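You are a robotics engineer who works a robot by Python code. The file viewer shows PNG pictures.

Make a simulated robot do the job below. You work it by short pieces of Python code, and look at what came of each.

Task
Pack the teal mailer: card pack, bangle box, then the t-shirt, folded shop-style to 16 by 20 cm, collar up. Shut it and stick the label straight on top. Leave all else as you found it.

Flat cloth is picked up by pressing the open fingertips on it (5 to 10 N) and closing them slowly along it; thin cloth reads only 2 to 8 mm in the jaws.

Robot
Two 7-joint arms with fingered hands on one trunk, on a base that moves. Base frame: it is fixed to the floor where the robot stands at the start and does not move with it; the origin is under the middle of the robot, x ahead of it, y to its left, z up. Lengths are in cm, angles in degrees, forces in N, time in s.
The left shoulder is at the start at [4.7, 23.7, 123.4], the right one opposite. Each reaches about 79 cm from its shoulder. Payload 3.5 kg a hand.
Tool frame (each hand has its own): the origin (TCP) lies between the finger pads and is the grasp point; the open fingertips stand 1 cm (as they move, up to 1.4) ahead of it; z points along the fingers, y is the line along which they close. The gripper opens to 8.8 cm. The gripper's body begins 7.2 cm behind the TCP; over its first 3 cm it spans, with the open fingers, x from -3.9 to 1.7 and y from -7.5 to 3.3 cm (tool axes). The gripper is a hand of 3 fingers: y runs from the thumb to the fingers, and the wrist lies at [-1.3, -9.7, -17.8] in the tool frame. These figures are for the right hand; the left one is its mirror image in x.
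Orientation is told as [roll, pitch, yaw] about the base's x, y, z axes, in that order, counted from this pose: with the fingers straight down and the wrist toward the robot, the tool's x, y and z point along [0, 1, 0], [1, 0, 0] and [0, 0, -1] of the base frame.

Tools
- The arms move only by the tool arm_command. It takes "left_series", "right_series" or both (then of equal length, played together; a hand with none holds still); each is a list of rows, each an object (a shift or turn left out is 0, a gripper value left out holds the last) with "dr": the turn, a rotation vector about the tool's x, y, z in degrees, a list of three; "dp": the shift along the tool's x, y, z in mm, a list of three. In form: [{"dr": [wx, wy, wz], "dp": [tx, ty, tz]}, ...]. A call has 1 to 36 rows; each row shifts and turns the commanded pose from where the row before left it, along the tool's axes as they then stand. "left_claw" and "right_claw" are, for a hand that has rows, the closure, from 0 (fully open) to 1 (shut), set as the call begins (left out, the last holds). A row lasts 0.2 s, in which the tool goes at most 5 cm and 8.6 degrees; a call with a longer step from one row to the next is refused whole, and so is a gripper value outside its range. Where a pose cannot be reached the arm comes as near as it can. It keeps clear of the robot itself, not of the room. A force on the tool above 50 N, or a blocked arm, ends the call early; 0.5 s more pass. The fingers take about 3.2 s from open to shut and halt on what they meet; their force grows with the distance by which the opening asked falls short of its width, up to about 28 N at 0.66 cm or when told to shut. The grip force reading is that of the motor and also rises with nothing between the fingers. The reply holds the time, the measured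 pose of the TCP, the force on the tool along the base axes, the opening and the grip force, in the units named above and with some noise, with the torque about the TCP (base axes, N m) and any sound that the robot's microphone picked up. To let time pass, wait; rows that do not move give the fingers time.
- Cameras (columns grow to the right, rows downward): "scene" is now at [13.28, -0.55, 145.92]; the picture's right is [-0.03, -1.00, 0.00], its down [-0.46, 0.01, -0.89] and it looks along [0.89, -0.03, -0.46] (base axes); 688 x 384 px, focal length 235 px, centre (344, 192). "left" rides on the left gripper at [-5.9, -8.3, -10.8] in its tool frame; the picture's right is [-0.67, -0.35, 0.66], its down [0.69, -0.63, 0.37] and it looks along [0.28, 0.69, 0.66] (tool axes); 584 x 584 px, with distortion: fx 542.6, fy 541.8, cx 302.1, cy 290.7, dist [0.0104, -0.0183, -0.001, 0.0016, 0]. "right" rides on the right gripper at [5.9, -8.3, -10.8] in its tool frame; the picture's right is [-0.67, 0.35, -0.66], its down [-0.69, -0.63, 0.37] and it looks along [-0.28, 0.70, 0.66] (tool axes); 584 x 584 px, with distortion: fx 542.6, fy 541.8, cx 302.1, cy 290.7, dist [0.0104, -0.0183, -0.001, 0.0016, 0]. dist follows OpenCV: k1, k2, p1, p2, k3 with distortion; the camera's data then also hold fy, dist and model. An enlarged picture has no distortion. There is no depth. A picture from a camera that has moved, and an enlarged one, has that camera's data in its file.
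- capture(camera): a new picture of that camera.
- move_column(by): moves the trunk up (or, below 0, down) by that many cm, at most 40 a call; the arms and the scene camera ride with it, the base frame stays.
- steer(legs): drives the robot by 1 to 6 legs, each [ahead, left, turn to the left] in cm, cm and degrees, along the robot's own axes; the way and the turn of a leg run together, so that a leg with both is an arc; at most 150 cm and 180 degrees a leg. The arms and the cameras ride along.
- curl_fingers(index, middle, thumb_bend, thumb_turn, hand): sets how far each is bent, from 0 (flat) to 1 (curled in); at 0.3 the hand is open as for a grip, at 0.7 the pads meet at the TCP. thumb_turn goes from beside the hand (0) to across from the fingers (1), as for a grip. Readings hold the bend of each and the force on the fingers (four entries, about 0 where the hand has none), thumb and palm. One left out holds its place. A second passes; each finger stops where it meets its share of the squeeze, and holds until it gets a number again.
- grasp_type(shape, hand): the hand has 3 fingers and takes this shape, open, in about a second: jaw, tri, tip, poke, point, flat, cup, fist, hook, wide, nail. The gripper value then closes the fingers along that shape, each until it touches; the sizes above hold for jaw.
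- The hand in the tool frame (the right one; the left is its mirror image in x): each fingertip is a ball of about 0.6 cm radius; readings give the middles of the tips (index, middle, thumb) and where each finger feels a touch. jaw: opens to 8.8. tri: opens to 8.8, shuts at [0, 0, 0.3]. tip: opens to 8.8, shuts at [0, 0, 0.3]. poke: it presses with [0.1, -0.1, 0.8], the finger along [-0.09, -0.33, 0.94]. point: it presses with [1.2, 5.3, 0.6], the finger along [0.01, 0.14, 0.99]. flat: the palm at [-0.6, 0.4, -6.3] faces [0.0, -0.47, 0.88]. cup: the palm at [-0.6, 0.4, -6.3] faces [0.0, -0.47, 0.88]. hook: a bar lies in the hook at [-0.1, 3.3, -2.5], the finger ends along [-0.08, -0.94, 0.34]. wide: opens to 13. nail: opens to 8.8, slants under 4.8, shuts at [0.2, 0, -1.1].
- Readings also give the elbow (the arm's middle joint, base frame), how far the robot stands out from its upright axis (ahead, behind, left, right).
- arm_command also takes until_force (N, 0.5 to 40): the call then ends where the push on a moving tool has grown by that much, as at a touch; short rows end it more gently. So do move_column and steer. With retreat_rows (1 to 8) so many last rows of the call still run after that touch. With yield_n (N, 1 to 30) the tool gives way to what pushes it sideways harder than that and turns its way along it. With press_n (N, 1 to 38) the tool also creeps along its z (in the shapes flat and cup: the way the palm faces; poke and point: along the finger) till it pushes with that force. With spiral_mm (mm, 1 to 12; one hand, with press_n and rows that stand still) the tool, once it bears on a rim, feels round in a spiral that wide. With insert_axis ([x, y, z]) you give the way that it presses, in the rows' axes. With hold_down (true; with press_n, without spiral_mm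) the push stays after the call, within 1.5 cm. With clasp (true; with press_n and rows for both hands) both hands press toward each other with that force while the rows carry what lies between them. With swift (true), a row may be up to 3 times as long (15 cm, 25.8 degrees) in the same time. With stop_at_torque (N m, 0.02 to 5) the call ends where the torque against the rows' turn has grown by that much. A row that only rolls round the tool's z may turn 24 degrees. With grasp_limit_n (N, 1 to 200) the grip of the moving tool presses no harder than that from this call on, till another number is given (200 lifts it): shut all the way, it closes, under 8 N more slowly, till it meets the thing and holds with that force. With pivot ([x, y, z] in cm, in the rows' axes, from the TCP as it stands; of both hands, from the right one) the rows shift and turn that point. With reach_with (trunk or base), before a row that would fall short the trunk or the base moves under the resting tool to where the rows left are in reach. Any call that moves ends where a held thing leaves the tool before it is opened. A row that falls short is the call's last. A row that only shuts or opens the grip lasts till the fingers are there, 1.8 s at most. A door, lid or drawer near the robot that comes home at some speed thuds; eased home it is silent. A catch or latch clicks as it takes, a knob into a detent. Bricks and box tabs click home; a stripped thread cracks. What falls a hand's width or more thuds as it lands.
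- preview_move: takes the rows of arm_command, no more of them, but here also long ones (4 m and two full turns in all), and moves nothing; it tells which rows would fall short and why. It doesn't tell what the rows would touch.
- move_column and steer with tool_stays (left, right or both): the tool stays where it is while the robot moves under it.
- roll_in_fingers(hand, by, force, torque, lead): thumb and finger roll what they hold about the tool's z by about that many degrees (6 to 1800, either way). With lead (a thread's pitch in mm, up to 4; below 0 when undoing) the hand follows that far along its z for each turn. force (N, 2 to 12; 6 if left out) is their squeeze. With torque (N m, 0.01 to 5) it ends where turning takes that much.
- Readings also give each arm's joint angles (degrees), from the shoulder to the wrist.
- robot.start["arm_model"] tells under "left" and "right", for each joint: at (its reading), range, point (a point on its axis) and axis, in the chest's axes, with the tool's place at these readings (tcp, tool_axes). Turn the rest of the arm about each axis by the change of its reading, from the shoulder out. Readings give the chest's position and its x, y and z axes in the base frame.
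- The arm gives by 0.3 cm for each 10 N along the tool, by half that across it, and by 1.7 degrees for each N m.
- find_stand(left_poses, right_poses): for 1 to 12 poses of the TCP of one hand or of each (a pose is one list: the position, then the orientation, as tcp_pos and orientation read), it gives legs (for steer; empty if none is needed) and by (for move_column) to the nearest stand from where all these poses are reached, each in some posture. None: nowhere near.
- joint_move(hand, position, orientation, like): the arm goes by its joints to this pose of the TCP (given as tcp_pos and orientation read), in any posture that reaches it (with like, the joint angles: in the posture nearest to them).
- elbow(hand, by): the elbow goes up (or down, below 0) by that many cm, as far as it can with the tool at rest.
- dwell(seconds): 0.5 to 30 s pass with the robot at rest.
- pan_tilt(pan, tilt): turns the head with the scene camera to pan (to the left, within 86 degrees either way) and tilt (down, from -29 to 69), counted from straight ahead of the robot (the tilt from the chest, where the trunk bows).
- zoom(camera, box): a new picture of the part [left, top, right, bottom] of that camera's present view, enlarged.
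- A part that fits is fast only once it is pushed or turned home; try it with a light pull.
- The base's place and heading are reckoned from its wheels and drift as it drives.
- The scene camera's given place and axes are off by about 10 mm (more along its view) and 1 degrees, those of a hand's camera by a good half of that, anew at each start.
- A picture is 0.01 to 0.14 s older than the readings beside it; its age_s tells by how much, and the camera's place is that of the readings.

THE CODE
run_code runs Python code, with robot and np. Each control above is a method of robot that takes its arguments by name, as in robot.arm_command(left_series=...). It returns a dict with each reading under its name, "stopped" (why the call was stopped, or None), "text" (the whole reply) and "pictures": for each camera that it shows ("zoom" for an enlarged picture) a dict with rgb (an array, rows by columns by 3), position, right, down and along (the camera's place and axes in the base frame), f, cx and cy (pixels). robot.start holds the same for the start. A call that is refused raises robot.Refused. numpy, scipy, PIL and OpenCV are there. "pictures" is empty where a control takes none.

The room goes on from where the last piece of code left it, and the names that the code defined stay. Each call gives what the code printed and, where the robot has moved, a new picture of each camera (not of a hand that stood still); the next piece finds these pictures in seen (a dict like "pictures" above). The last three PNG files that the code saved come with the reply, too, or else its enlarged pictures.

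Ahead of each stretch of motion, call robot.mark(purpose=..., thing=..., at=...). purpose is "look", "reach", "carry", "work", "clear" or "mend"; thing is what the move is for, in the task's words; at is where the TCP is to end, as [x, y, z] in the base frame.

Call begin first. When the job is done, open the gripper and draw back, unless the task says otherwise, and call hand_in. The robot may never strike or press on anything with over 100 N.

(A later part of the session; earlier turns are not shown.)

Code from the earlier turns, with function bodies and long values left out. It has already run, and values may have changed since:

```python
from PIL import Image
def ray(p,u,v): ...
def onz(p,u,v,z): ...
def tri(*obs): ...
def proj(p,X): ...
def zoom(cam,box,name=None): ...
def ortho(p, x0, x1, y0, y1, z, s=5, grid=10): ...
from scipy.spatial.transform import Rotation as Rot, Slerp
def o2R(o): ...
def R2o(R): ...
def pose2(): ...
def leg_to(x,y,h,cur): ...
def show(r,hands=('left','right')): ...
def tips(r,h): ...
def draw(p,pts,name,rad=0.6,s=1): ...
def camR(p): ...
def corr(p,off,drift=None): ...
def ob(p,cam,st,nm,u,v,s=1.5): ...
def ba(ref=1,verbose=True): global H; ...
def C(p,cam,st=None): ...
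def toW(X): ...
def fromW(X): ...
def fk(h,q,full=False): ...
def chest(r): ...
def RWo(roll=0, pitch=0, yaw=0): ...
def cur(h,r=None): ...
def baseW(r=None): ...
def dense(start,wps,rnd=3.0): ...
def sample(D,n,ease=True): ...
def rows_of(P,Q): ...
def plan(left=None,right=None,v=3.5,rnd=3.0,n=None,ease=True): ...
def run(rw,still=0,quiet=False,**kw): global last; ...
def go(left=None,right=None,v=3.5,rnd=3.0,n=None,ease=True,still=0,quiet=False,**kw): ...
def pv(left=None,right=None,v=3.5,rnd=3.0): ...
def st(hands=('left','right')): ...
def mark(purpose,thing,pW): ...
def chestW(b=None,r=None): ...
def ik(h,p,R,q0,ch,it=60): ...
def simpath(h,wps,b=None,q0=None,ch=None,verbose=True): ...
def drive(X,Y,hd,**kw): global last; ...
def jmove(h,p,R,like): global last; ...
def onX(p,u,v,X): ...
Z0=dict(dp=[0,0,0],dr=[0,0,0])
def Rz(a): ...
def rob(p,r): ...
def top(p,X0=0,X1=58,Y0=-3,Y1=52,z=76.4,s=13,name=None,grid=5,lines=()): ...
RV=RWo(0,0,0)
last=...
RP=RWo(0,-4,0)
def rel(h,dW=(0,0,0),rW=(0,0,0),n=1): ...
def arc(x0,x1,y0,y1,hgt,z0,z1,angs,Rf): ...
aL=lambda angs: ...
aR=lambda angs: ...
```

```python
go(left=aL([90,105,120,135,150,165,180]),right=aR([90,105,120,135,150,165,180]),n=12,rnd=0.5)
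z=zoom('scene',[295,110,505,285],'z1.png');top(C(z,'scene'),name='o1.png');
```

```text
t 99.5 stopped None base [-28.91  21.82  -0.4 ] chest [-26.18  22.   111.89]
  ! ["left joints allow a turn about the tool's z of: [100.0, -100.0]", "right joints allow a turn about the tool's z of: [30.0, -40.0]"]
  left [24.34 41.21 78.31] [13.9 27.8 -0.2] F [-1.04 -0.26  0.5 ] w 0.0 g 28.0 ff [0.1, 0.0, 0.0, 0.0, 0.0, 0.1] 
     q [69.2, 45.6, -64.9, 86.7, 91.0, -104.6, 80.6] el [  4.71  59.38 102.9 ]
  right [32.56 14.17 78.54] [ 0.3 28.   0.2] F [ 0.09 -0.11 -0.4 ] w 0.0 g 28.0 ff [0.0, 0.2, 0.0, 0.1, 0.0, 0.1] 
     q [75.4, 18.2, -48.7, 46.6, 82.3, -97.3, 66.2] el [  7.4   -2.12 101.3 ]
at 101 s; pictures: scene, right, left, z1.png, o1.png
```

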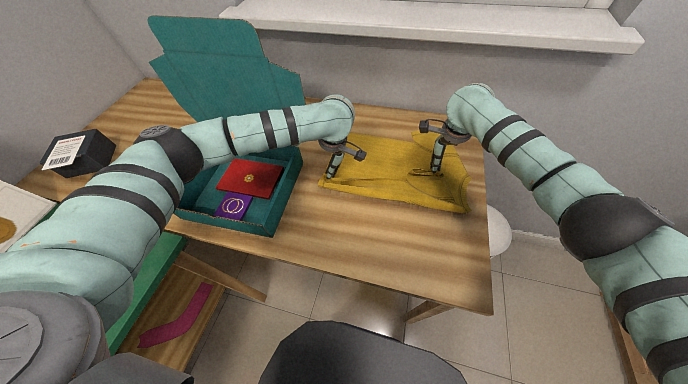

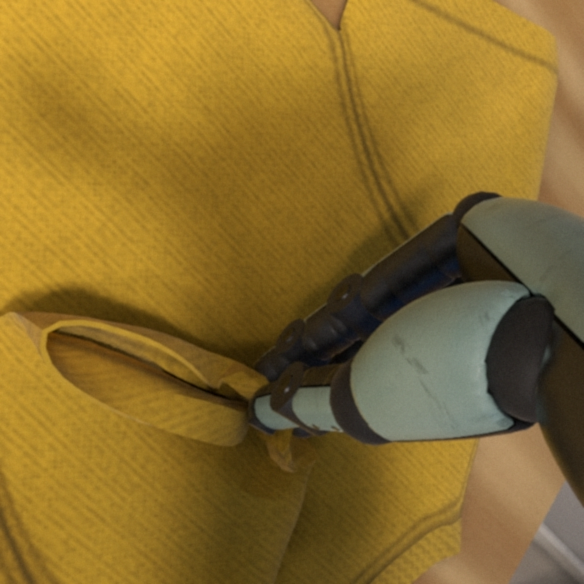

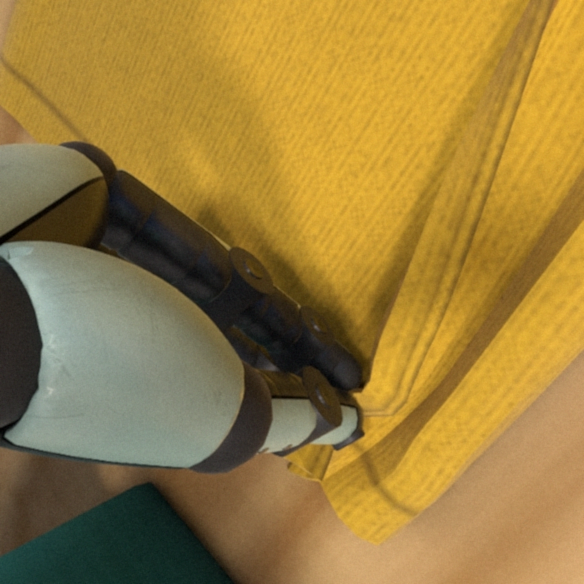

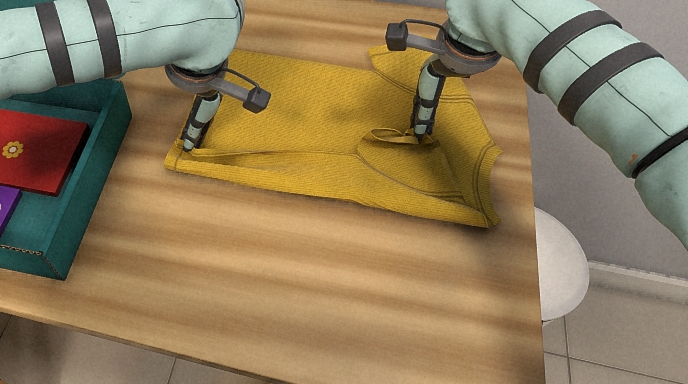

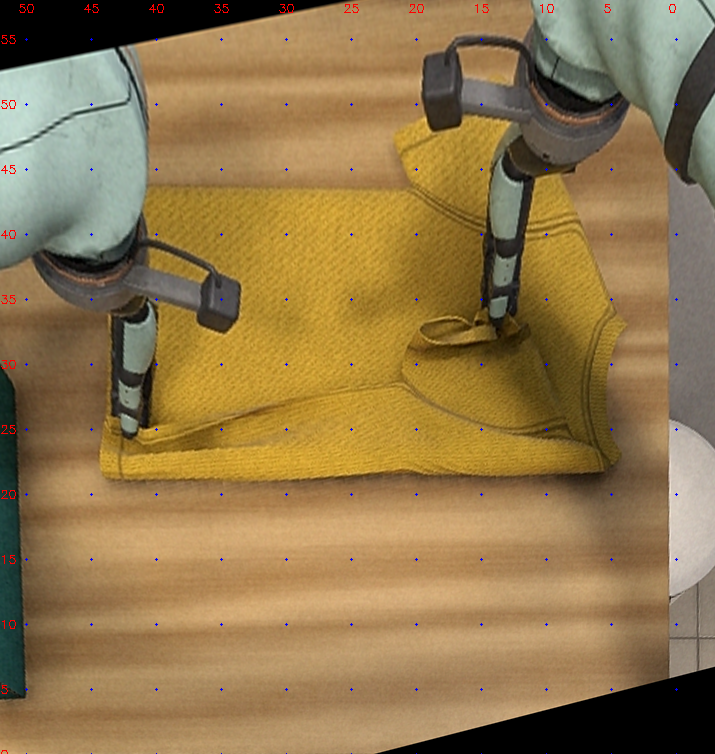

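```python
print(toW(tri((C(z,'scene'),165,168),(C(seen['left'],'left'),377,545))[0]))
mark('clear','the t-shirt',[38,14.2,83])
run({h:rel(h,(0.6,0,0.2),(0,0,0),4) for h in('left','right')},left_claw=0.78,right_claw=0.78,quiet=True)
go(left=[([28.3,41,78.9],RWo(14,20,0)),([30,39.5,83],RWo(14,5,10))],right=[([36.3,14.2,79.1],RWo(0,18,0)),([38,14.2,83.5],RWo(0,5,0))],v=1.4,rnd=1.0)
z=zoom('scene',[295,110,505,285],'z1.png');top(C(z,'scene'),name='o1.png');
```

```text
[20.93 43.79 77.2 ]
t 105.2 stopped None base [-28.91  21.82  -0.4 ] chest [-26.17  21.97 111.89]
  ! ["left joints allow a turn about the tool's z of: [120.0, -50.0]", "right joints allow a turn about the tool's z of: [50.0, -60.0]"]
  left [30.   39.47 83.02] [14.   4.7 10.1] F [-0.52  0.67 -0.9 ] w 2.18 g 0.1 ff [0.1, 0.0, 0.0, 0.0, 0.0, 0.0] 
     q [72.3, 44.5, -64.9, 91.8, 73.0, -106.1, 100.9] el [  5.6   58.45 104.  ]
  right [37.98 14.16 83.5 ] [-0.3  5.   0. ] F [ 1.05 -0.44  0.1 ] w 2.07 g 0.1 ff [0.1, 0.0, 0.0, 0.1, 0.0, 0.0] 
     q [74.8, 24.9, -51.5, 62.4, 63.7, -84.7, 72.7] el [  7.36  -5.44 101.9 ]
at 105 s; pictures: scene, right, left, z1.png, o1.png
```

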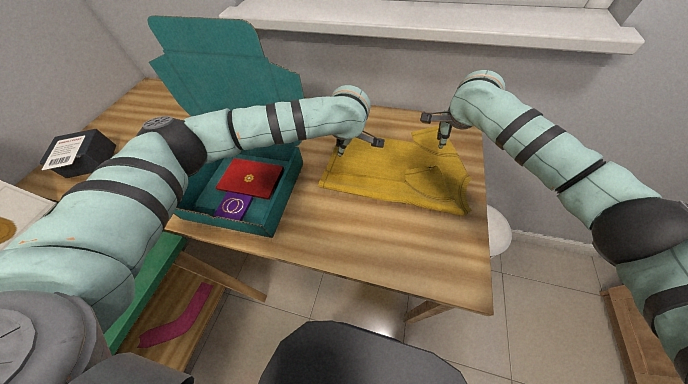

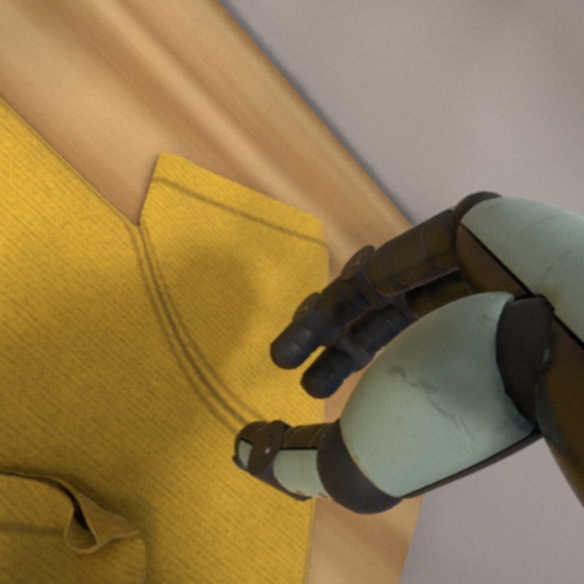

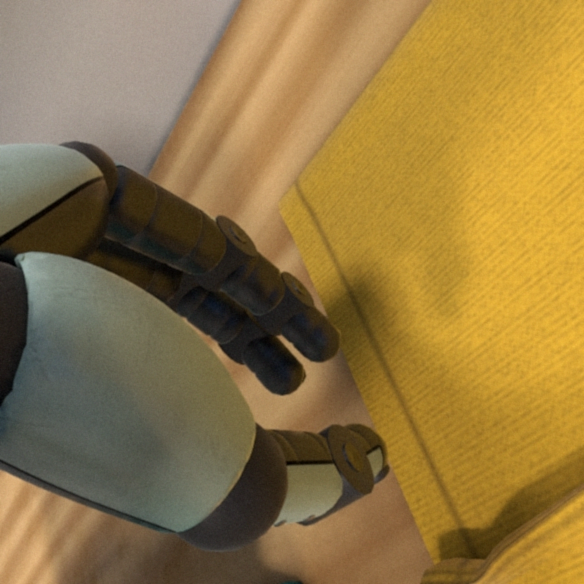

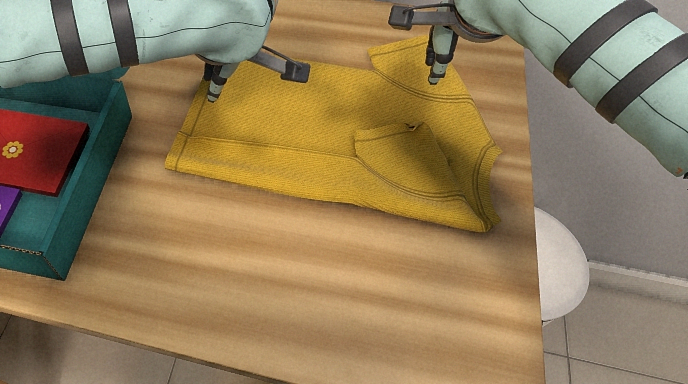

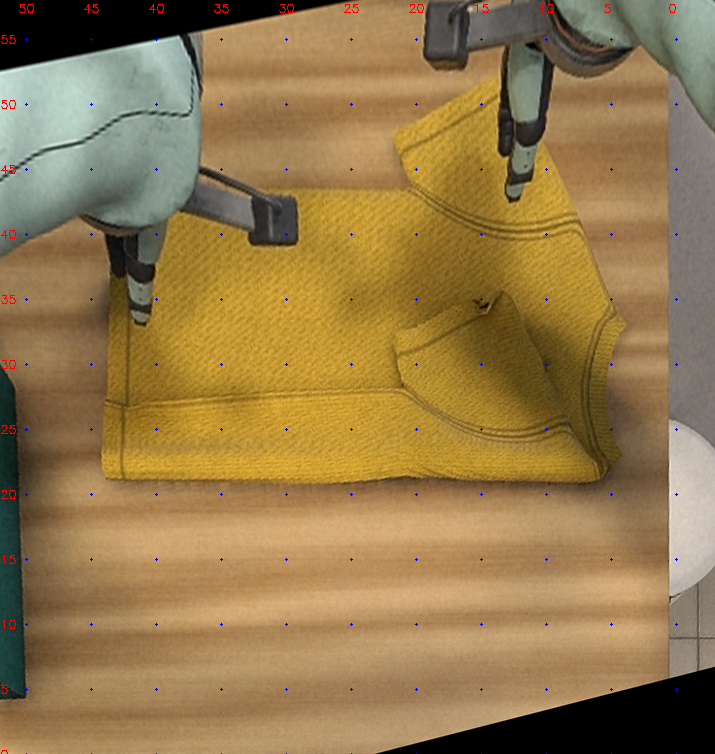

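```python
R15,L15=seen['right'],seen['left']
print('hem far',toW(onz(C(L15,'left'),279,206,76.3)),'sleeve',[toW(onz(C(R15,'right'),u,v,76.45)) for u,v in [(162,152),(326,218),(138,226)]])
mark('reach','the t-shirt',[42.2,41.2,78])
drive(-23,22,8,tool_stays='both');st()
RLf=RWo(10,0,15)
wl=[([42.2,41.2,79.5],RLf)];wr=[([50.7,13.9,79.5],RV)]
simpath('left',wl+[([42.2,41.2,77],RLf)]);simpath('right',wr+[([50.7,13.9,77],RV)]);pv(left=[([42.2,41.2,77],RLf)],right=[([50.7,13.9,77],RV)])
```

```text
hem far [43.7  43.76 76.3 ] sleeve [array([47.2 , 21.84, 76.45]), array([52.43, 13.64, 76.45]), array([43.43, 20.3 , 76.45])]
t 109.5 stopped stopped in leg 1: the robot was blocked (the scanner: something stands in the base's way); the commanded pose is now the measured one base [-23.99  22.16   6.9 ] chest [-21.11  22.38 111.89]
  ! ['stops so far: 1', "stopped in leg 1: the robot was blocked (the scanner: something stands in the base's way); the commanded pose is now the measured one"]
  left [29.95 39.52 83.06] [14.2  4.8 10.3] F [-0.13 -0.19 -0.3 ] w 2.18 g 0.0 ff [0.1, 0.0, 0.1, 0.1, 0.0, 0.1] 
     q [73.9, 37.8, -67.1, 96.5, 74.1, -111.9, 106.0] el [  7.26  59.54 103.2 ]
  right [37.95 14.22 83.52] [-0.1  5.   0.2] F [ 1.1  -0.85 -0.8 ] w 2.07 g 0.2 ff [0.0, 0.0, 0.0, 0.0, 0.1, 0.0] 
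     q [62.9, 41.0, -48.4, 90.6, 67.1, -97.5, 89.9] el [ 12.96 -10.42  99.9 ]
left [42.2 41.2 79.5] err 0.01 q [ 78.  24. -67.  56.  58. -82.  84.] sh [-18.  47. 112.] el [ 10.  53. 102.] wr [33. 37. 97.]
left [42.2 41.2 77. ] err 0.01 q [ 77.  22. -68.  52.  56. -78.  83.] sh [-18.  47. 112.] el [ 10.  52. 101.] wr [33. 37. 95.]
right [50.7 13.9 79.5] err 0.02 q [ 74.  25. -51.  41.  56. -63.  59.] sh [-12.  -0. 112.] el [ 16.  -1. 102.] wr [41. 13. 97.]
right [50.7 13.9 77. ] err 0.02 q [ 74.  22. -52.  35.  54. -58.  56.] sh [-12.  -0. 112.] el [ 16.   1. 101.] wr [41. 13. 95.]
preview 6 every row is in reach
left fingertips at the last pose, as now bent (base frame): [[90.3, -69.2, 76.6], [91.7, -68.8, 76.9], [89.6, -66.1, 76.8]]
right fingertips at the last pose, as now bent (base frame): [[65.0, -81.2, 76.7], [63.6, -81.3, 76.7], [64.1, -78.1, 76.8]]
at 109 s; pictures: scene
```

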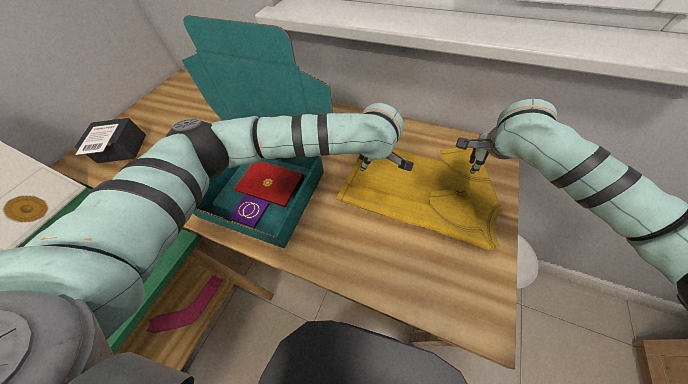

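```python
RLf=RWo(9,0,15)
go(left=[([42.45,41.5,79.5],RLf),([42.45,41.5,77.5],RLf)],right=[([50.95,13.9,79.5],RV),([50.95,13.9,77.5],RV)],v=2.2,rnd=1.2,left_claw=0.6,right_claw=0.6,quiet=True)
run({'left':[Z0]*5,'right':[Z0]*5},press_n=7)
print(toW(tips(last,'left')),toW(tips(last,'right')))
```

```text
t 113.7 stopped None base [-23.99  22.16   6.9 ] chest [-21.3   22.35 111.91]
  ! ['left_mean force: [-0.04, 0.33, 4.22]', 'left_touch: [[-0.71, 2.5, 0.97], -, -]', 'right_mean force: [-0.91, -1.15, 3.84]', "left joints allow a turn about the tool's z of: [60.0, -30.0]", "right joints allow a turn about the tool's z of: [20.0, -20.0]", 'stops so far: 1']
  left [42.43 41.52 77.1 ] [ 8.8  0.  14.9] F [0.01 0.1  8.2 ] w 3.51 g 0.0 ff [1.2, 0.1, 0.1, 0.1, 0.0, 0.1] 
     q [75.6, 22.8, -66.2, 52.8, 55.0, -76.9, 82.1] el [  9.19  52.12 101.3 ]
  right [50.91 13.98 77.1 ] [-0.1  0.1  0.2] F [ 1.39 -0.89  7.3 ] w 3.51 g 0.0 ff [0.0, 0.1, 0.0, 0.1, 0.0, 0.0] 
     q [74.4, 21.4, -50.2, 33.4, 54.1, -57.8, 54.6] el [ 15.41   1.15 101.3 ]
[[44.82 41.66 76.82]
 [44.52 43.07 76.97]
 [40.07 40.97 76.78]] [[53.15 14.49 76.85]
 [53.23 13.04 76.79]
 [48.58 14.01 76.78]]
at 114 s; pictures: scene, right, left
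```

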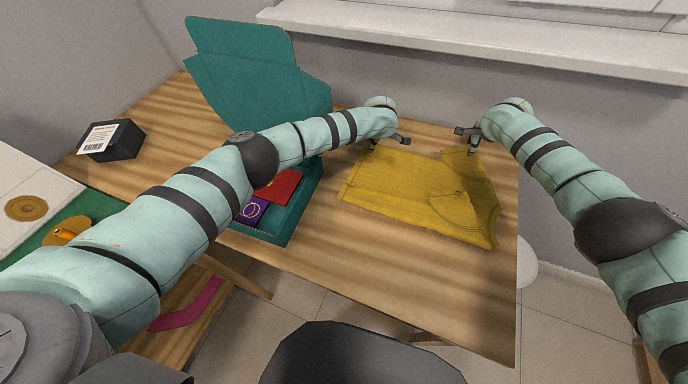

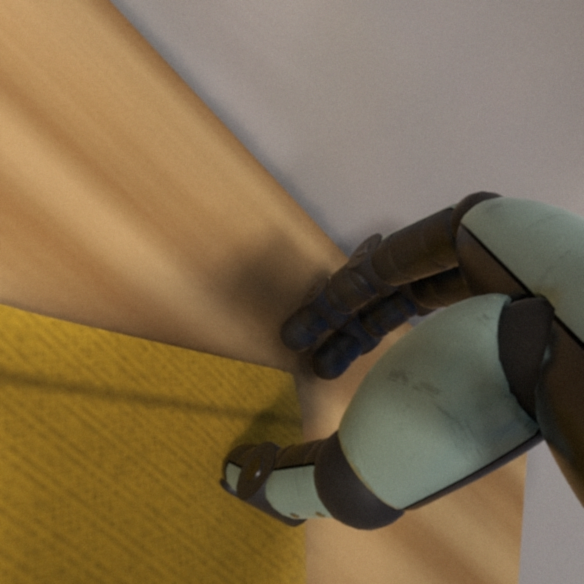

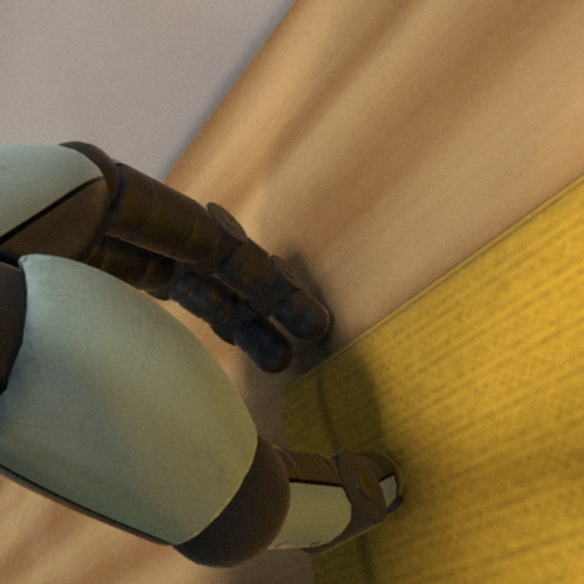

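```python
mark('work','the t-shirt',[24.5,13.9,78.9])
run({h:[dict(dp=[0,-17/7,0],dr=[0,0,0])]*7+[Z0]*3 for h in('left','right')},press_n=7,left_claw=1.0,right_claw=1.0)
pl,pr=cur('left')[0],cur('right')[0]
aL=lambda angs,xe=33.7:arc(pl[0],xe,pl[1],41.4,2.6,77.1,78.3,angs,lambda f:RWo(9,-26*f,15-10*f))
aR=lambda angs,xe=24.6:arc(pr[0],xe,pr[1],14.0,7.2,77.1,79.0,angs,lambda f:RWo(0,-26*f,0))
simpath('left',aL([90,180]));simpath('right',aR([90,180]))
go(left=aL([15,30,45,60,75,90,105]),right=aR([15,30,45,60,75,90,105]),n=12,rnd=0.5)
z=zoom('scene',[320,120,520,275],'z1.png');top(C(z,'scene'),name='o1.png');
```

```text
t 116.2 stopped None base [-23.99  22.16   6.9 ] chest [-21.25  22.36 111.9 ]
  ! ['left_mean force: [2.44, -2.25, 7.86]', 'right_mean force: [-0.71, -1.21, 6.32]', "left joints allow a turn about the tool's z of: [70.0, -40.0]", "right joints allow a turn about the tool's z of: [30.0, -40.0]", 'stops so far: 1']
  left [40.83 41.2  77.17] [ 8.9 -0.2 14.9] F [1.37 1.23 5.7 ] w 0.0 g 27.4 ff [0.1, 0.0, 0.0, 0.1, 0.0, 0.1] 
     q [73.7, 25.4, -65.9, 60.5, 54.7, -81.4, 86.8] el [  8.59  53.62 100.8 ]
  right [49.18 14.05 77.1 ] [-0.1 -0.1  0.3] F [ 0.59 -0.89  5.7 ] w 0.0 g 28.5 ff [0.0, 0.0, 0.0, 0.0, 0.0, 0.1] 
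     q [70.2, 25.8, -50.2, 46.4, 52.2, -63.8, 62.5] el [14.81 -1.79 99.9 ]
left [37.26 41.3  80.3 ] err 0.02 q [ 68.  36. -68.  86.  42. -88. 100.] sh [-18.  47. 112.] el [  6.  59. 100.] wr [24. 37. 95.]
left [33.7 41.4 78.3] err 0.02 q [ 60.  40. -73.  98.  19. -87. 111.] sh [-19.  47. 112.] el [ 3. 62. 97.] wr [17. 38. 90.]
right [36.89 14.02 85.25] err 0.03 q [ 54.  42. -47. 105.  44. -96.  97.] sh [-13.  -0. 112.] el [ 10. -13.  97.] wr [ 23.  13. 100.]
right [24.6 14.  79. ] err 0.00 q [  34.   42.  -59.  124.   11. -103.  114.] sh [-14.  -1. 111.] el [  2. -15.  90.] wr [ 8. 13. 91.]
t 119.9 stopped None base [-23.99  22.16   6.9 ] chest [-21.14  22.36 111.88]
  ! ["left joints allow a turn about the tool's z of: [60.0, -90.0]", "right joints allow a turn about the tool's z of: [90.0, -300.0]", 'stops so far: 1']
  left [36.27 41.3  80.02] [  9.  -14.7   9.5] F [-0.22  0.63 -1.  ] w 0.0 g 12.8 ff [0.0, 0.0, 0.0, 0.0, 0.0, 0.0] 
     q [66.0, 36.9, -67.1, 90.7, 39.1, -90.2, 102.6] el [ 5.32 60.1  99.4 ]
  right [33.84 14.03 84.83] [  0.  -15.1  -0.4] F [ 0.38 -0.96 -0.2 ] w 0.0 g 28.1 ff [0.0, 0.1, 0.0, 0.0, 0.0, 0.0] 
     q [50.3, 42.9, -47.4, 113.0, 41.3, -101.7, 102.5] el [  8.91 -13.52  95.6 ]
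at 120 s; pictures: scene, right, left, z1.png, o1.png
```

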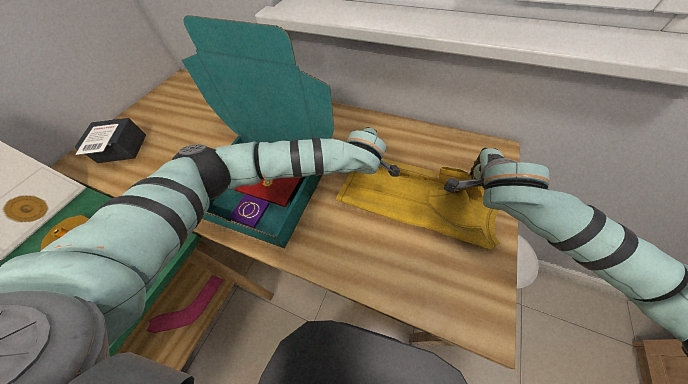

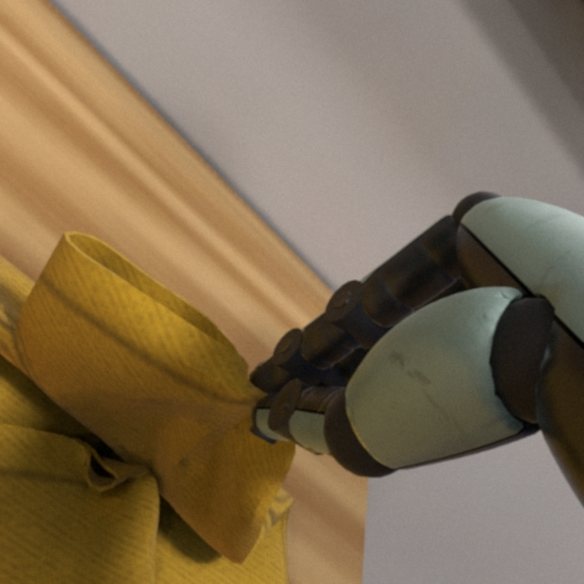

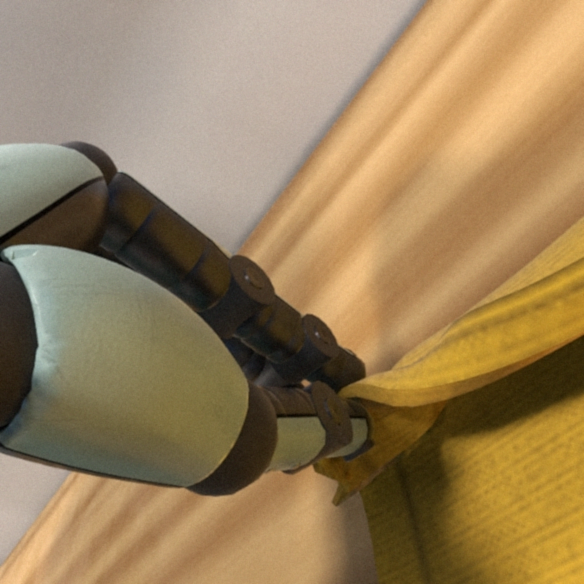

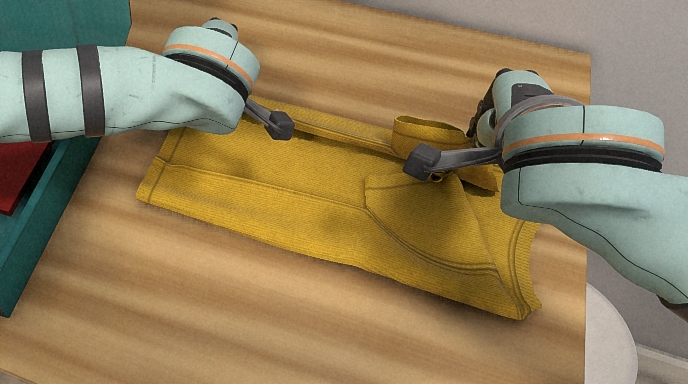

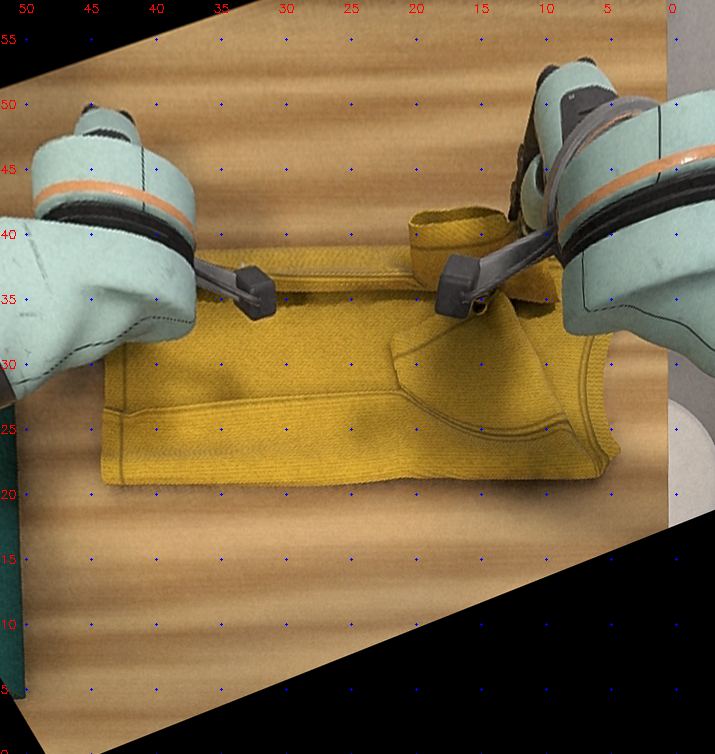

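```python
go(left=aL([120,135,150,165,180],33.5),right=aR([120,135,150,165,180],24.6),n=9,rnd=0.5)
z=zoom('scene',[320,120,520,275],'z1.png');top(C(z,'scene'),name='o1.png');
cl=robot.capture(camera='left')['pictures']['left'];cr=robot.capture(camera='right')['pictures']['right']
Image.fromarray(np.hstack([top(C(cl,'left'),15,45,20,50,77.0,16),top(C(cr,'right'),15,45,0,30,77.0,16)])).save('o2.png')
```

```text
t 122.9 stopped None base [-23.99  22.16   6.9 ] chest [-21.21  22.36 111.87]
  ! ["left joints allow a turn about the tool's z of: [340.0, -100.0]", "right joints allow a turn about the tool's z of: [70.0, -130.0]", 'stops so far: 1']
  left [33.59 41.41 78.18] [  9.3 -26.    4.5] F [-0.27  0.24  0.1 ] w 0.0 g 12.6 ff [0.0, 0.0, 0.0, 0.1, 0.0, 0.0] 
     q [59.9, 40.4, -72.8, 98.8, 19.3, -87.1, 111.1] el [ 2.68 62.27 97.4 ]
  right [24.6  14.05 79.07] [  0.2 -25.9   0.1] F [ 0.98 -0.94 -0.4 ] w 0.0 g 28.4 ff [0.0, 0.0, 0.0, 0.1, 0.0, 0.0] 
     q [35.9, 42.6, -60.2, 124.5, 12.5, -104.4, 115.5] el [  2.68 -15.61  90.7 ]
at 123 s; pictures: scene, right, left, z1.png, o1.png, o2.png
```

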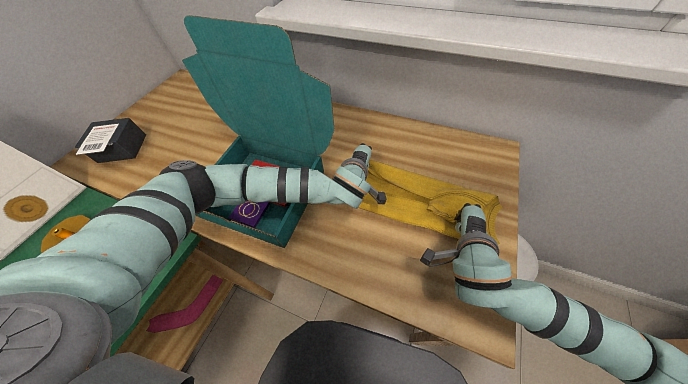

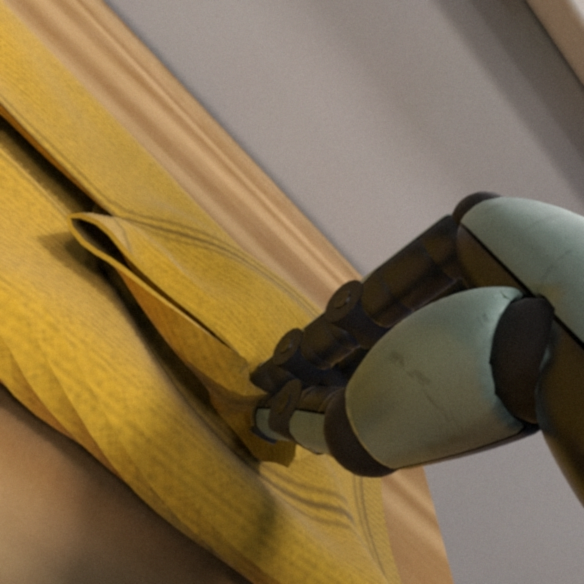

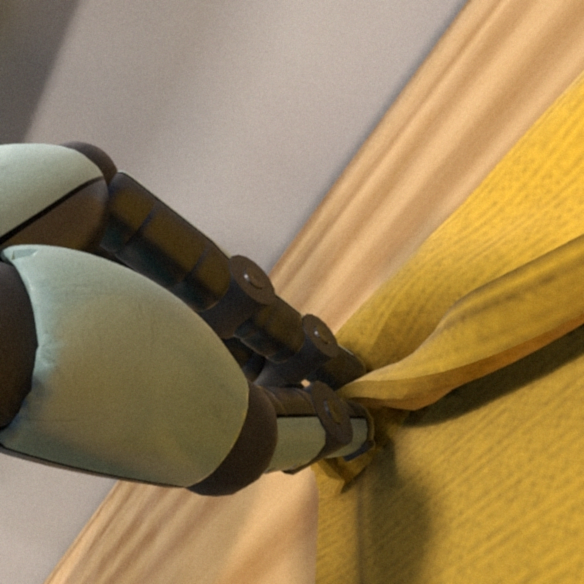

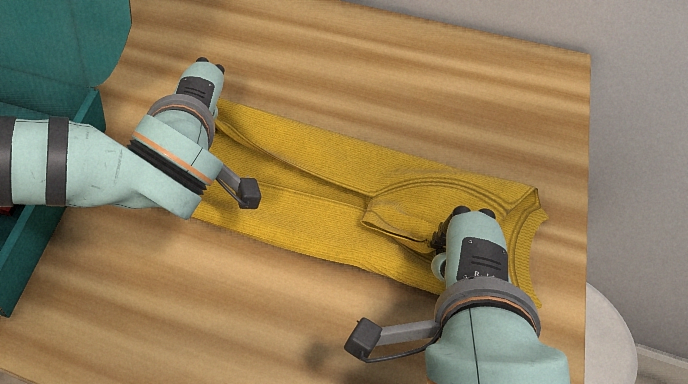

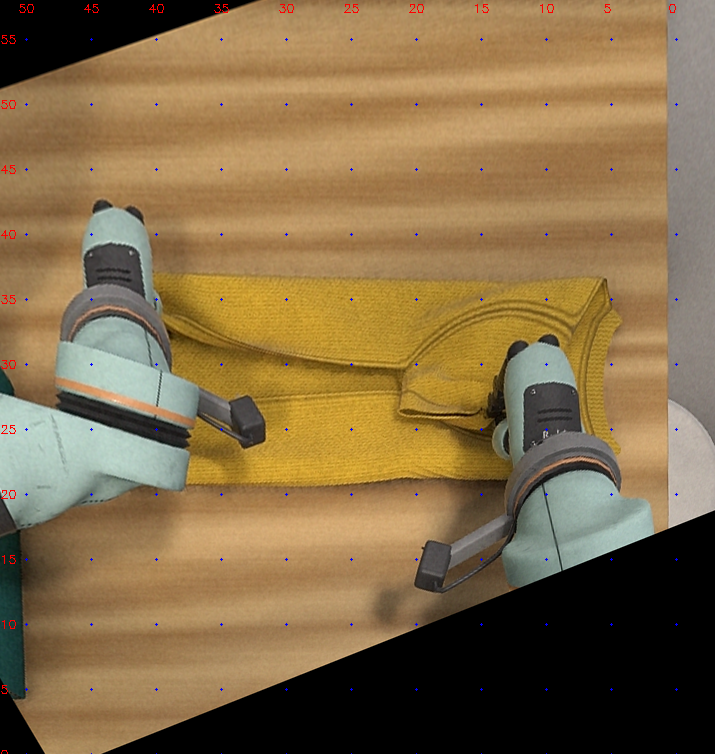

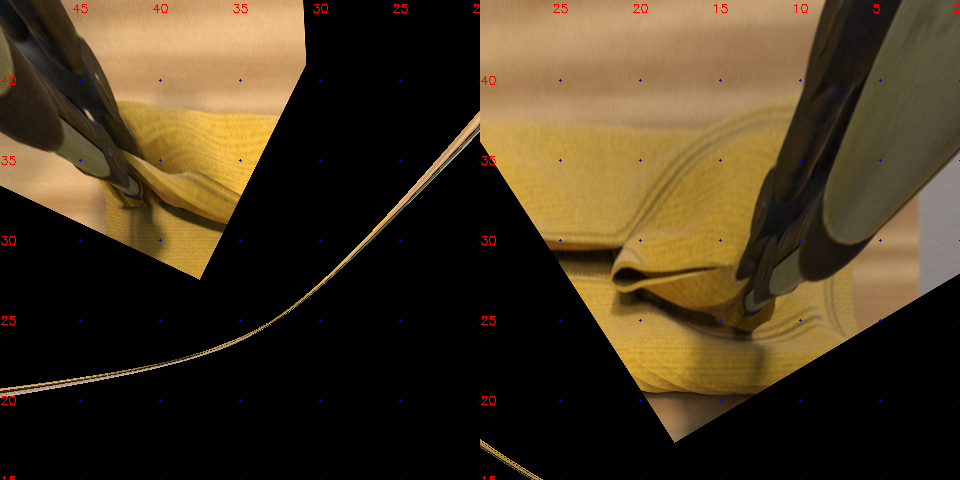

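```python
mark('clear','the t-shirt',[21,14,86])
run({h:rel(h,(-0.5,0,0.3),(0,0,0),4) for h in('left','right')},left_claw=0.78,right_claw=0.78,quiet=True)
wl=[([29.5,41.3,78.9],RWo(7,-18,0)),([26.5,41,82.5],RWo(0,-5,-15)),([23.2,41.5,84],RWo(0,0,-70))]
wr=[([21,14,79.9],RWo(0,-18,0)),([21.5,14,85],RWo(0,-5,10)),([31,22,86],RWo(0,0,80))]
qL=simpath('left',wl);qR=simpath('right',wr)
simpath('left',[([23.2,42.3,77],RWo(0,0,-70)),([23.2,24,87],RWo(0,10,-75)),([23.2,7,79],RWo(0,22,-80)),([23.2,6,77],RWo(0,0,-85))],q0=qL)
simpath('right',[([34.2,42.3,77],RWo(0,0,90)),([34.2,24,87],RWo(0,-10,90)),([34.2,7,79],RWo(0,-22,90)),([34.2,6,77],RWo(0,0,90))],q0=qR)
pv(left=wl,right=wr)
go(left=wl[:1],right=wr[:1],v=1.4,ease=False,quiet=True)
go(left=wl[1:2],right=wr[1:2],v=2.0,ease=False)
z=zoom('scene',[320,120,520,275],'z1.png');top(C(z,'scene'),name='o1.png');
```

```text
left [29.5 41.3 78.9] err 0.01 q [ 60.  47. -72. 109.  29. -85. 106.] sh [-19.  47. 112.] el [ 2. 65. 99.] wr [15. 40. 93.]
left [26.5 41.  82.5] err 0.03 q [ 69.  59. -74. 114.  52. -64.  82.] sh [-18.  47. 112.] el [  1.  69. 106.] wr [16. 45. 99.]
left [23.2 41.5 84. ] err 0.02 q [ 79.  65. -82. 103. 116. -45. -21.] sh [-18.  47. 112.] el [  1.  70. 111.] wr [ 21.  51. 102.]
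right [21.  14.  79.9] err 0.01 q [  32.   41.  -55.  131.   24. -113.  113.] sh [-14.  -1. 111.] el [  1. -15.  90.] wr [ 6. 13. 94.]
right [21.5 14.  85. ] err 0.03 q [  40.   45.  -43.  134.   57. -116.  103.] sh [-13.  -1. 112.] el [  5. -16.  93.] wr [ 11.  11. 102.]
right [31. 22. 86.] err 0.03 q [ 63.  41. -45.  89. 101. -78.  -2.] sh [-13.  -0. 112.] el [ 13. -10. 100.] wr [ 31.  12. 104.]
left [23.2 42.3 77. ] err 0.01 q [ 71.  60. -82.  96. 113. -40. -29.] sh [-18.  47. 112.] el [  1.  69. 107.] wr [21. 52. 95.]
left [23.2 24.  87. ] err 0.01 q [ 98.  36. -89.  94. 110. -55.   8.] sh [-18.  46. 113.] el [ 11.  55. 114.] wr [ 23.  31. 106.]
left [23.2  7.  79. ] err 0.03 q [ 98. -13. -89.  35. 120. -70.  -3.] sh [-18.  46. 113.] el [  8.  32. 107.] wr [24. 10. 99.]
left [23.2  6.  77. ] err 0.03 q [ 87.   1. -85.  54. 110. -46. -18.] sh [-18.  47. 113.] el [ 10.  39. 103.] wr [24. 16. 95.]
right [34.2 42.3 77. ] err 1.28 q [ 85.  -7. -47.  10. 106. -62. -49.] sh [-12.  -0. 113.] el [ 11.  16. 104.] wr [34. 32. 95.]
right [34.2 24.  87. ] err 1.29 q [ 68.  38. -47.  74. 118. -73. -29.] sh [-13.  -0. 112.] el [ 14.  -8. 101.] wr [ 35.  11. 103.]
right [34.2  7.  79. ] err 0.01 q [ 47.  46. -31.  63. 140. -83. -61.] sh [-13.  -1. 112.] el [  8. -16.  96.] wr [35. -9. 92.]
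right [34.2  6.  77. ] err 0.02 q [ 54.  50. -43.  70. 122. -80. -46.] sh [-13.  -0. 112.] el [ 10. -16.  99.] wr [35. -4. 95.]
preview 15 every row is in reach
left fingertips at the last pose, as now bent (base frame): [[86.3, -49.1, 83.6], [86.9, -50.4, 83.7], [89.3, -48.1, 83.6]]
right fingertips at the last pose, as now bent (base frame): [[71.3, -58.7, 85.7], [71.2, -60.1, 85.7], [68.0, -59.0, 85.7]]
t 127.5 stopped None base [-23.99  22.16   6.9 ] chest [-21.2   22.39 111.87]
  ! ["left joints allow a turn about the tool's z of: [30.0, -70.0]", "right joints allow a turn about the tool's z of: [30.0, -320.0]", 'stops so far: 1']
  left [26.6  41.01 82.53] [  0.1  -4.9 -15. ] F [ 1.06 -0.34 -1.  ] w 1.92 g 0.0 ff [0.0, 0.0, 0.0, 0.0, 0.0, 0.1] 
     q [69.1, 59.5, -73.5, 114.7, 52.4, -64.1, 82.2] el [  1.03  68.85 106.1 ]
  right [21.52 13.94 85.  ] [ 0.  -4.9  9.9] F [ 0.54 -1.28 -0.5 ] w 2.0 g 0.1 ff [0.0, 0.1, 0.1, 0.0, 0.0, 0.1] 
     q [40.2, 44.7, -42.4, 134.5, 57.6, -117.6, 103.7] el [  5.04 -16.03  93.1 ]
at 127 s; pictures: scene, right, left, z1.png, o1.png
```

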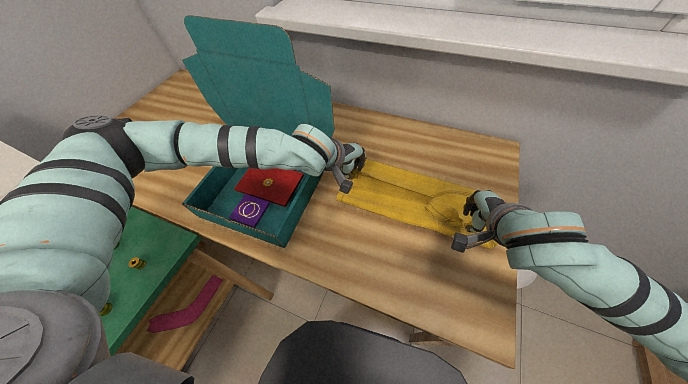

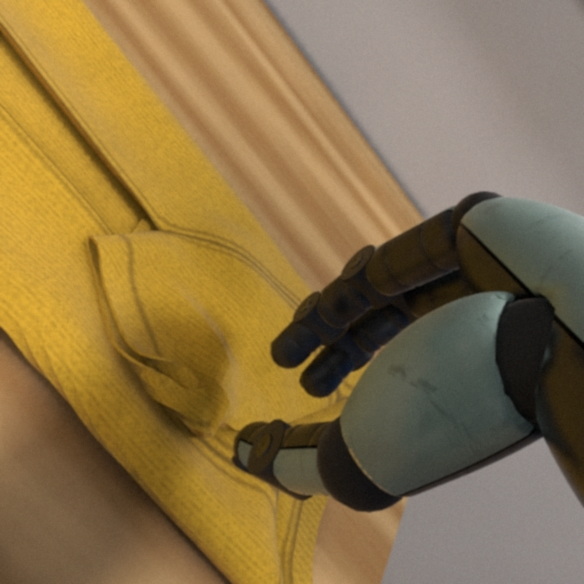

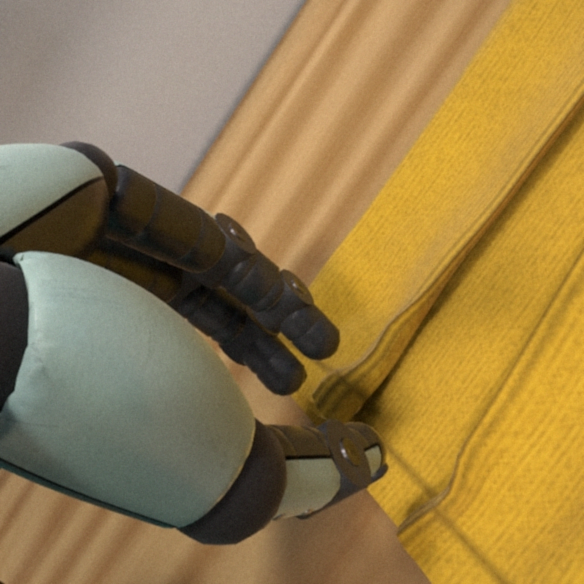

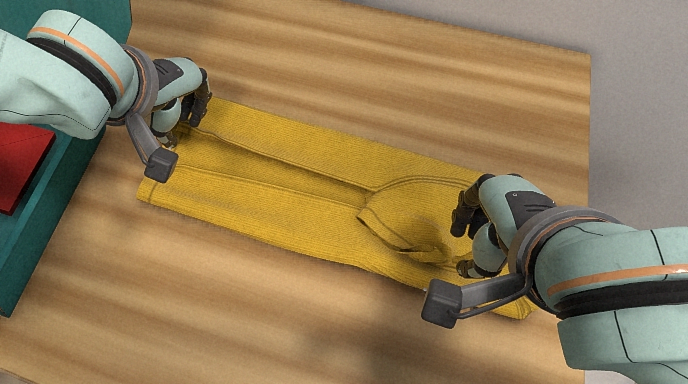

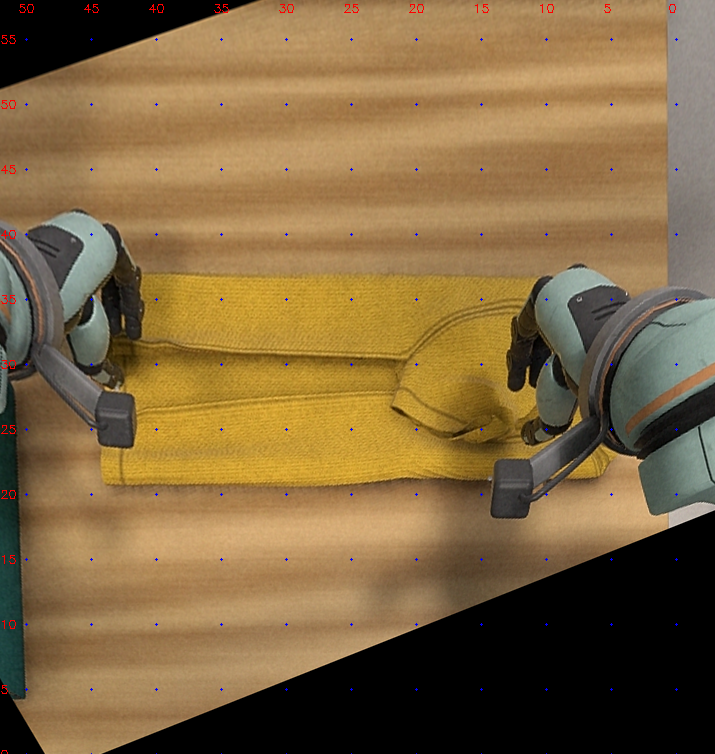

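```python
R16,L16=seen['right'],seen['left']
RLh=RWo(6,0,-72);RRh=RWo(-8,0,80)
wl=[([23.3,42.3,82.5],RLh),([23.3,42.4,80],RLh)];wr=[([29,24,85],RWo(-4,0,60)),([34,36,82.5],RRh),([34,42.4,80],RRh)]
qL=simpath('left',wl+[([23.3,42.4,77],RLh)]);qR=simpath('right',wr+[([34,42.4,77],RRh)])
pv(left=wl+[([23.3,42.4,77],RLh)],right=wr+[([34,42.4,77],RRh)])
z=zoom('right',[40,170,340,470],'z1.png')
Image.fromarray(np.hstack([top(C(L16,'left'),15,45,22,52,76.7,16),top(C(R16,'right'),15,45,0,30,77.0,16)])).save('o2.png')
```

```text
left [23.3 42.3 82.5] err 0.03 q [ 81.  66. -87. 106. 108. -37. -23.] sh [-18.  47. 112.] el [  1.  70. 111.] wr [ 20.  51. 100.]
left [23.3 42.4 80. ] err 0.02 q [ 78.  64. -88. 103. 106. -35. -26.] sh [-18.  47. 112.] el [  1.  70. 110.] wr [20. 51. 98.]
left [23.3 42.4 77. ] err 0.00 q [ 75.  62. -88. 100. 105. -32. -28.] sh [-18.  47. 112.] el [  1.  69. 108.] wr [20. 51. 95.]
right [29. 24. 85.] err 0.00 q [ 59.  39. -48. 102.  75. -79.  32.] sh [-13.  -0. 112.] el [ 12. -10.  98.] wr [ 24.  16. 103.]
right [34.  36.  82.5] err 0.01 q [ 72.  17. -50.  65.  82. -68.  -6.] sh [-13.  -0. 112.] el [15.  3. 99.] wr [ 31.  27. 100.]
right [34.  42.4 80. ] err 0.03 q [ 78.   3. -50.  43.  80. -60. -15.] sh [-13.  -0. 112.] el [ 13.  11. 101.] wr [31. 33. 98.]
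right [34.  42.4 77. ] err 0.02 q [ 76.  -0. -50.  36.  80. -56. -21.] sh [-13.  -0. 112.] el [ 12.  12. 100.] wr [31. 33. 95.]
preview 16 every row is in reach
left fingertips at the last pose, as now bent (base frame): [[87.1, -49.0, 76.7], [87.7, -50.3, 76.8], [90.2, -48.1, 76.7]]
right fingertips at the last pose, as now bent (base frame): [[91.9, -58.9, 76.7], [91.9, -60.3, 76.9], [88.7, -59.3, 76.8]]
at 127 s; pictures: scene, z1.png, o2.png
```

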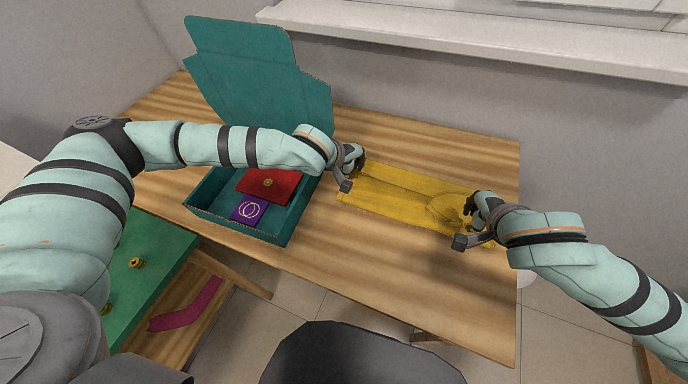

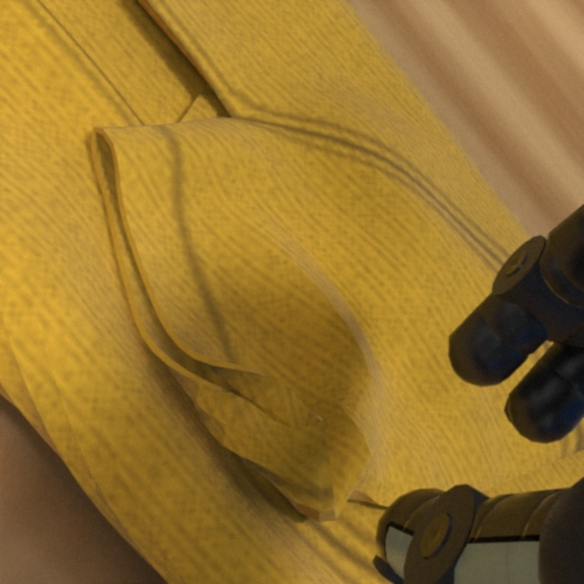

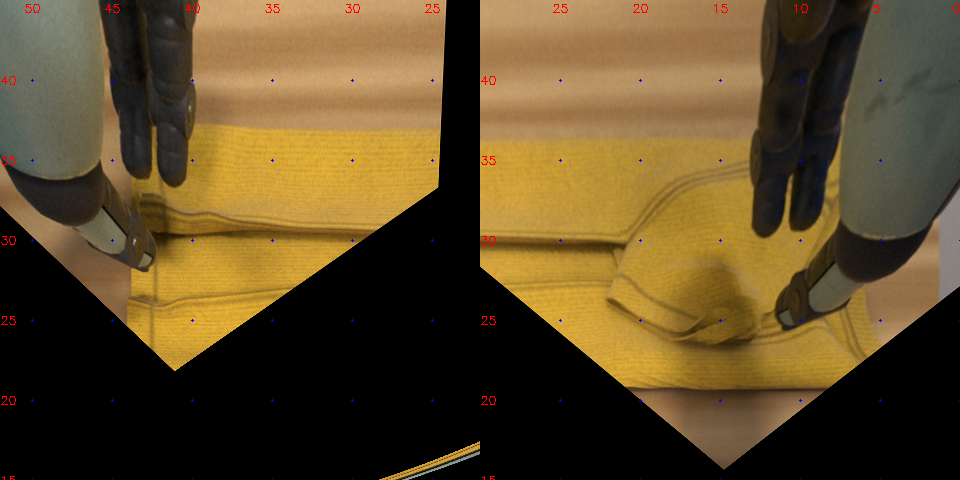

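```python
mark('mend','the t-shirt',[21,14.8,78.6])
go(right=[([30,15,81.5],RV),([30,15,78.3],RV),([24.5,14.8,78.3],RV),([20.5,14.6,78.7],RV),([21,16,84],RWo(0,0,20))],v=1.7,rnd=1.0)
z=zoom('scene',[320,120,520,275],'z1.png');top(C(z,'scene'),name='o1.png');
```

```text
t 131.9 stopped None base [-23.99  22.16   6.9 ] chest [-21.2   22.4  111.91]
  ! ["right joints allow a turn about the tool's z of: [30.0, -310.0]", 'stops so far: 1']
  right [20.93 16.08 83.97] [ 0.3  0.1 20.3] F [ 0.42 -0.66  0.4 ] w 2.0 g 0.1 ff [0.0, 0.0, 0.0, 0.0, 0.0, 0.1] 
     q [42.3, 43.8, -42.9, 130.8, 62.2, -110.2, 91.8] el [  5.94 -15.34  93.5 ]
at 132 s; pictures: scene, right, z1.png, o1.png
```

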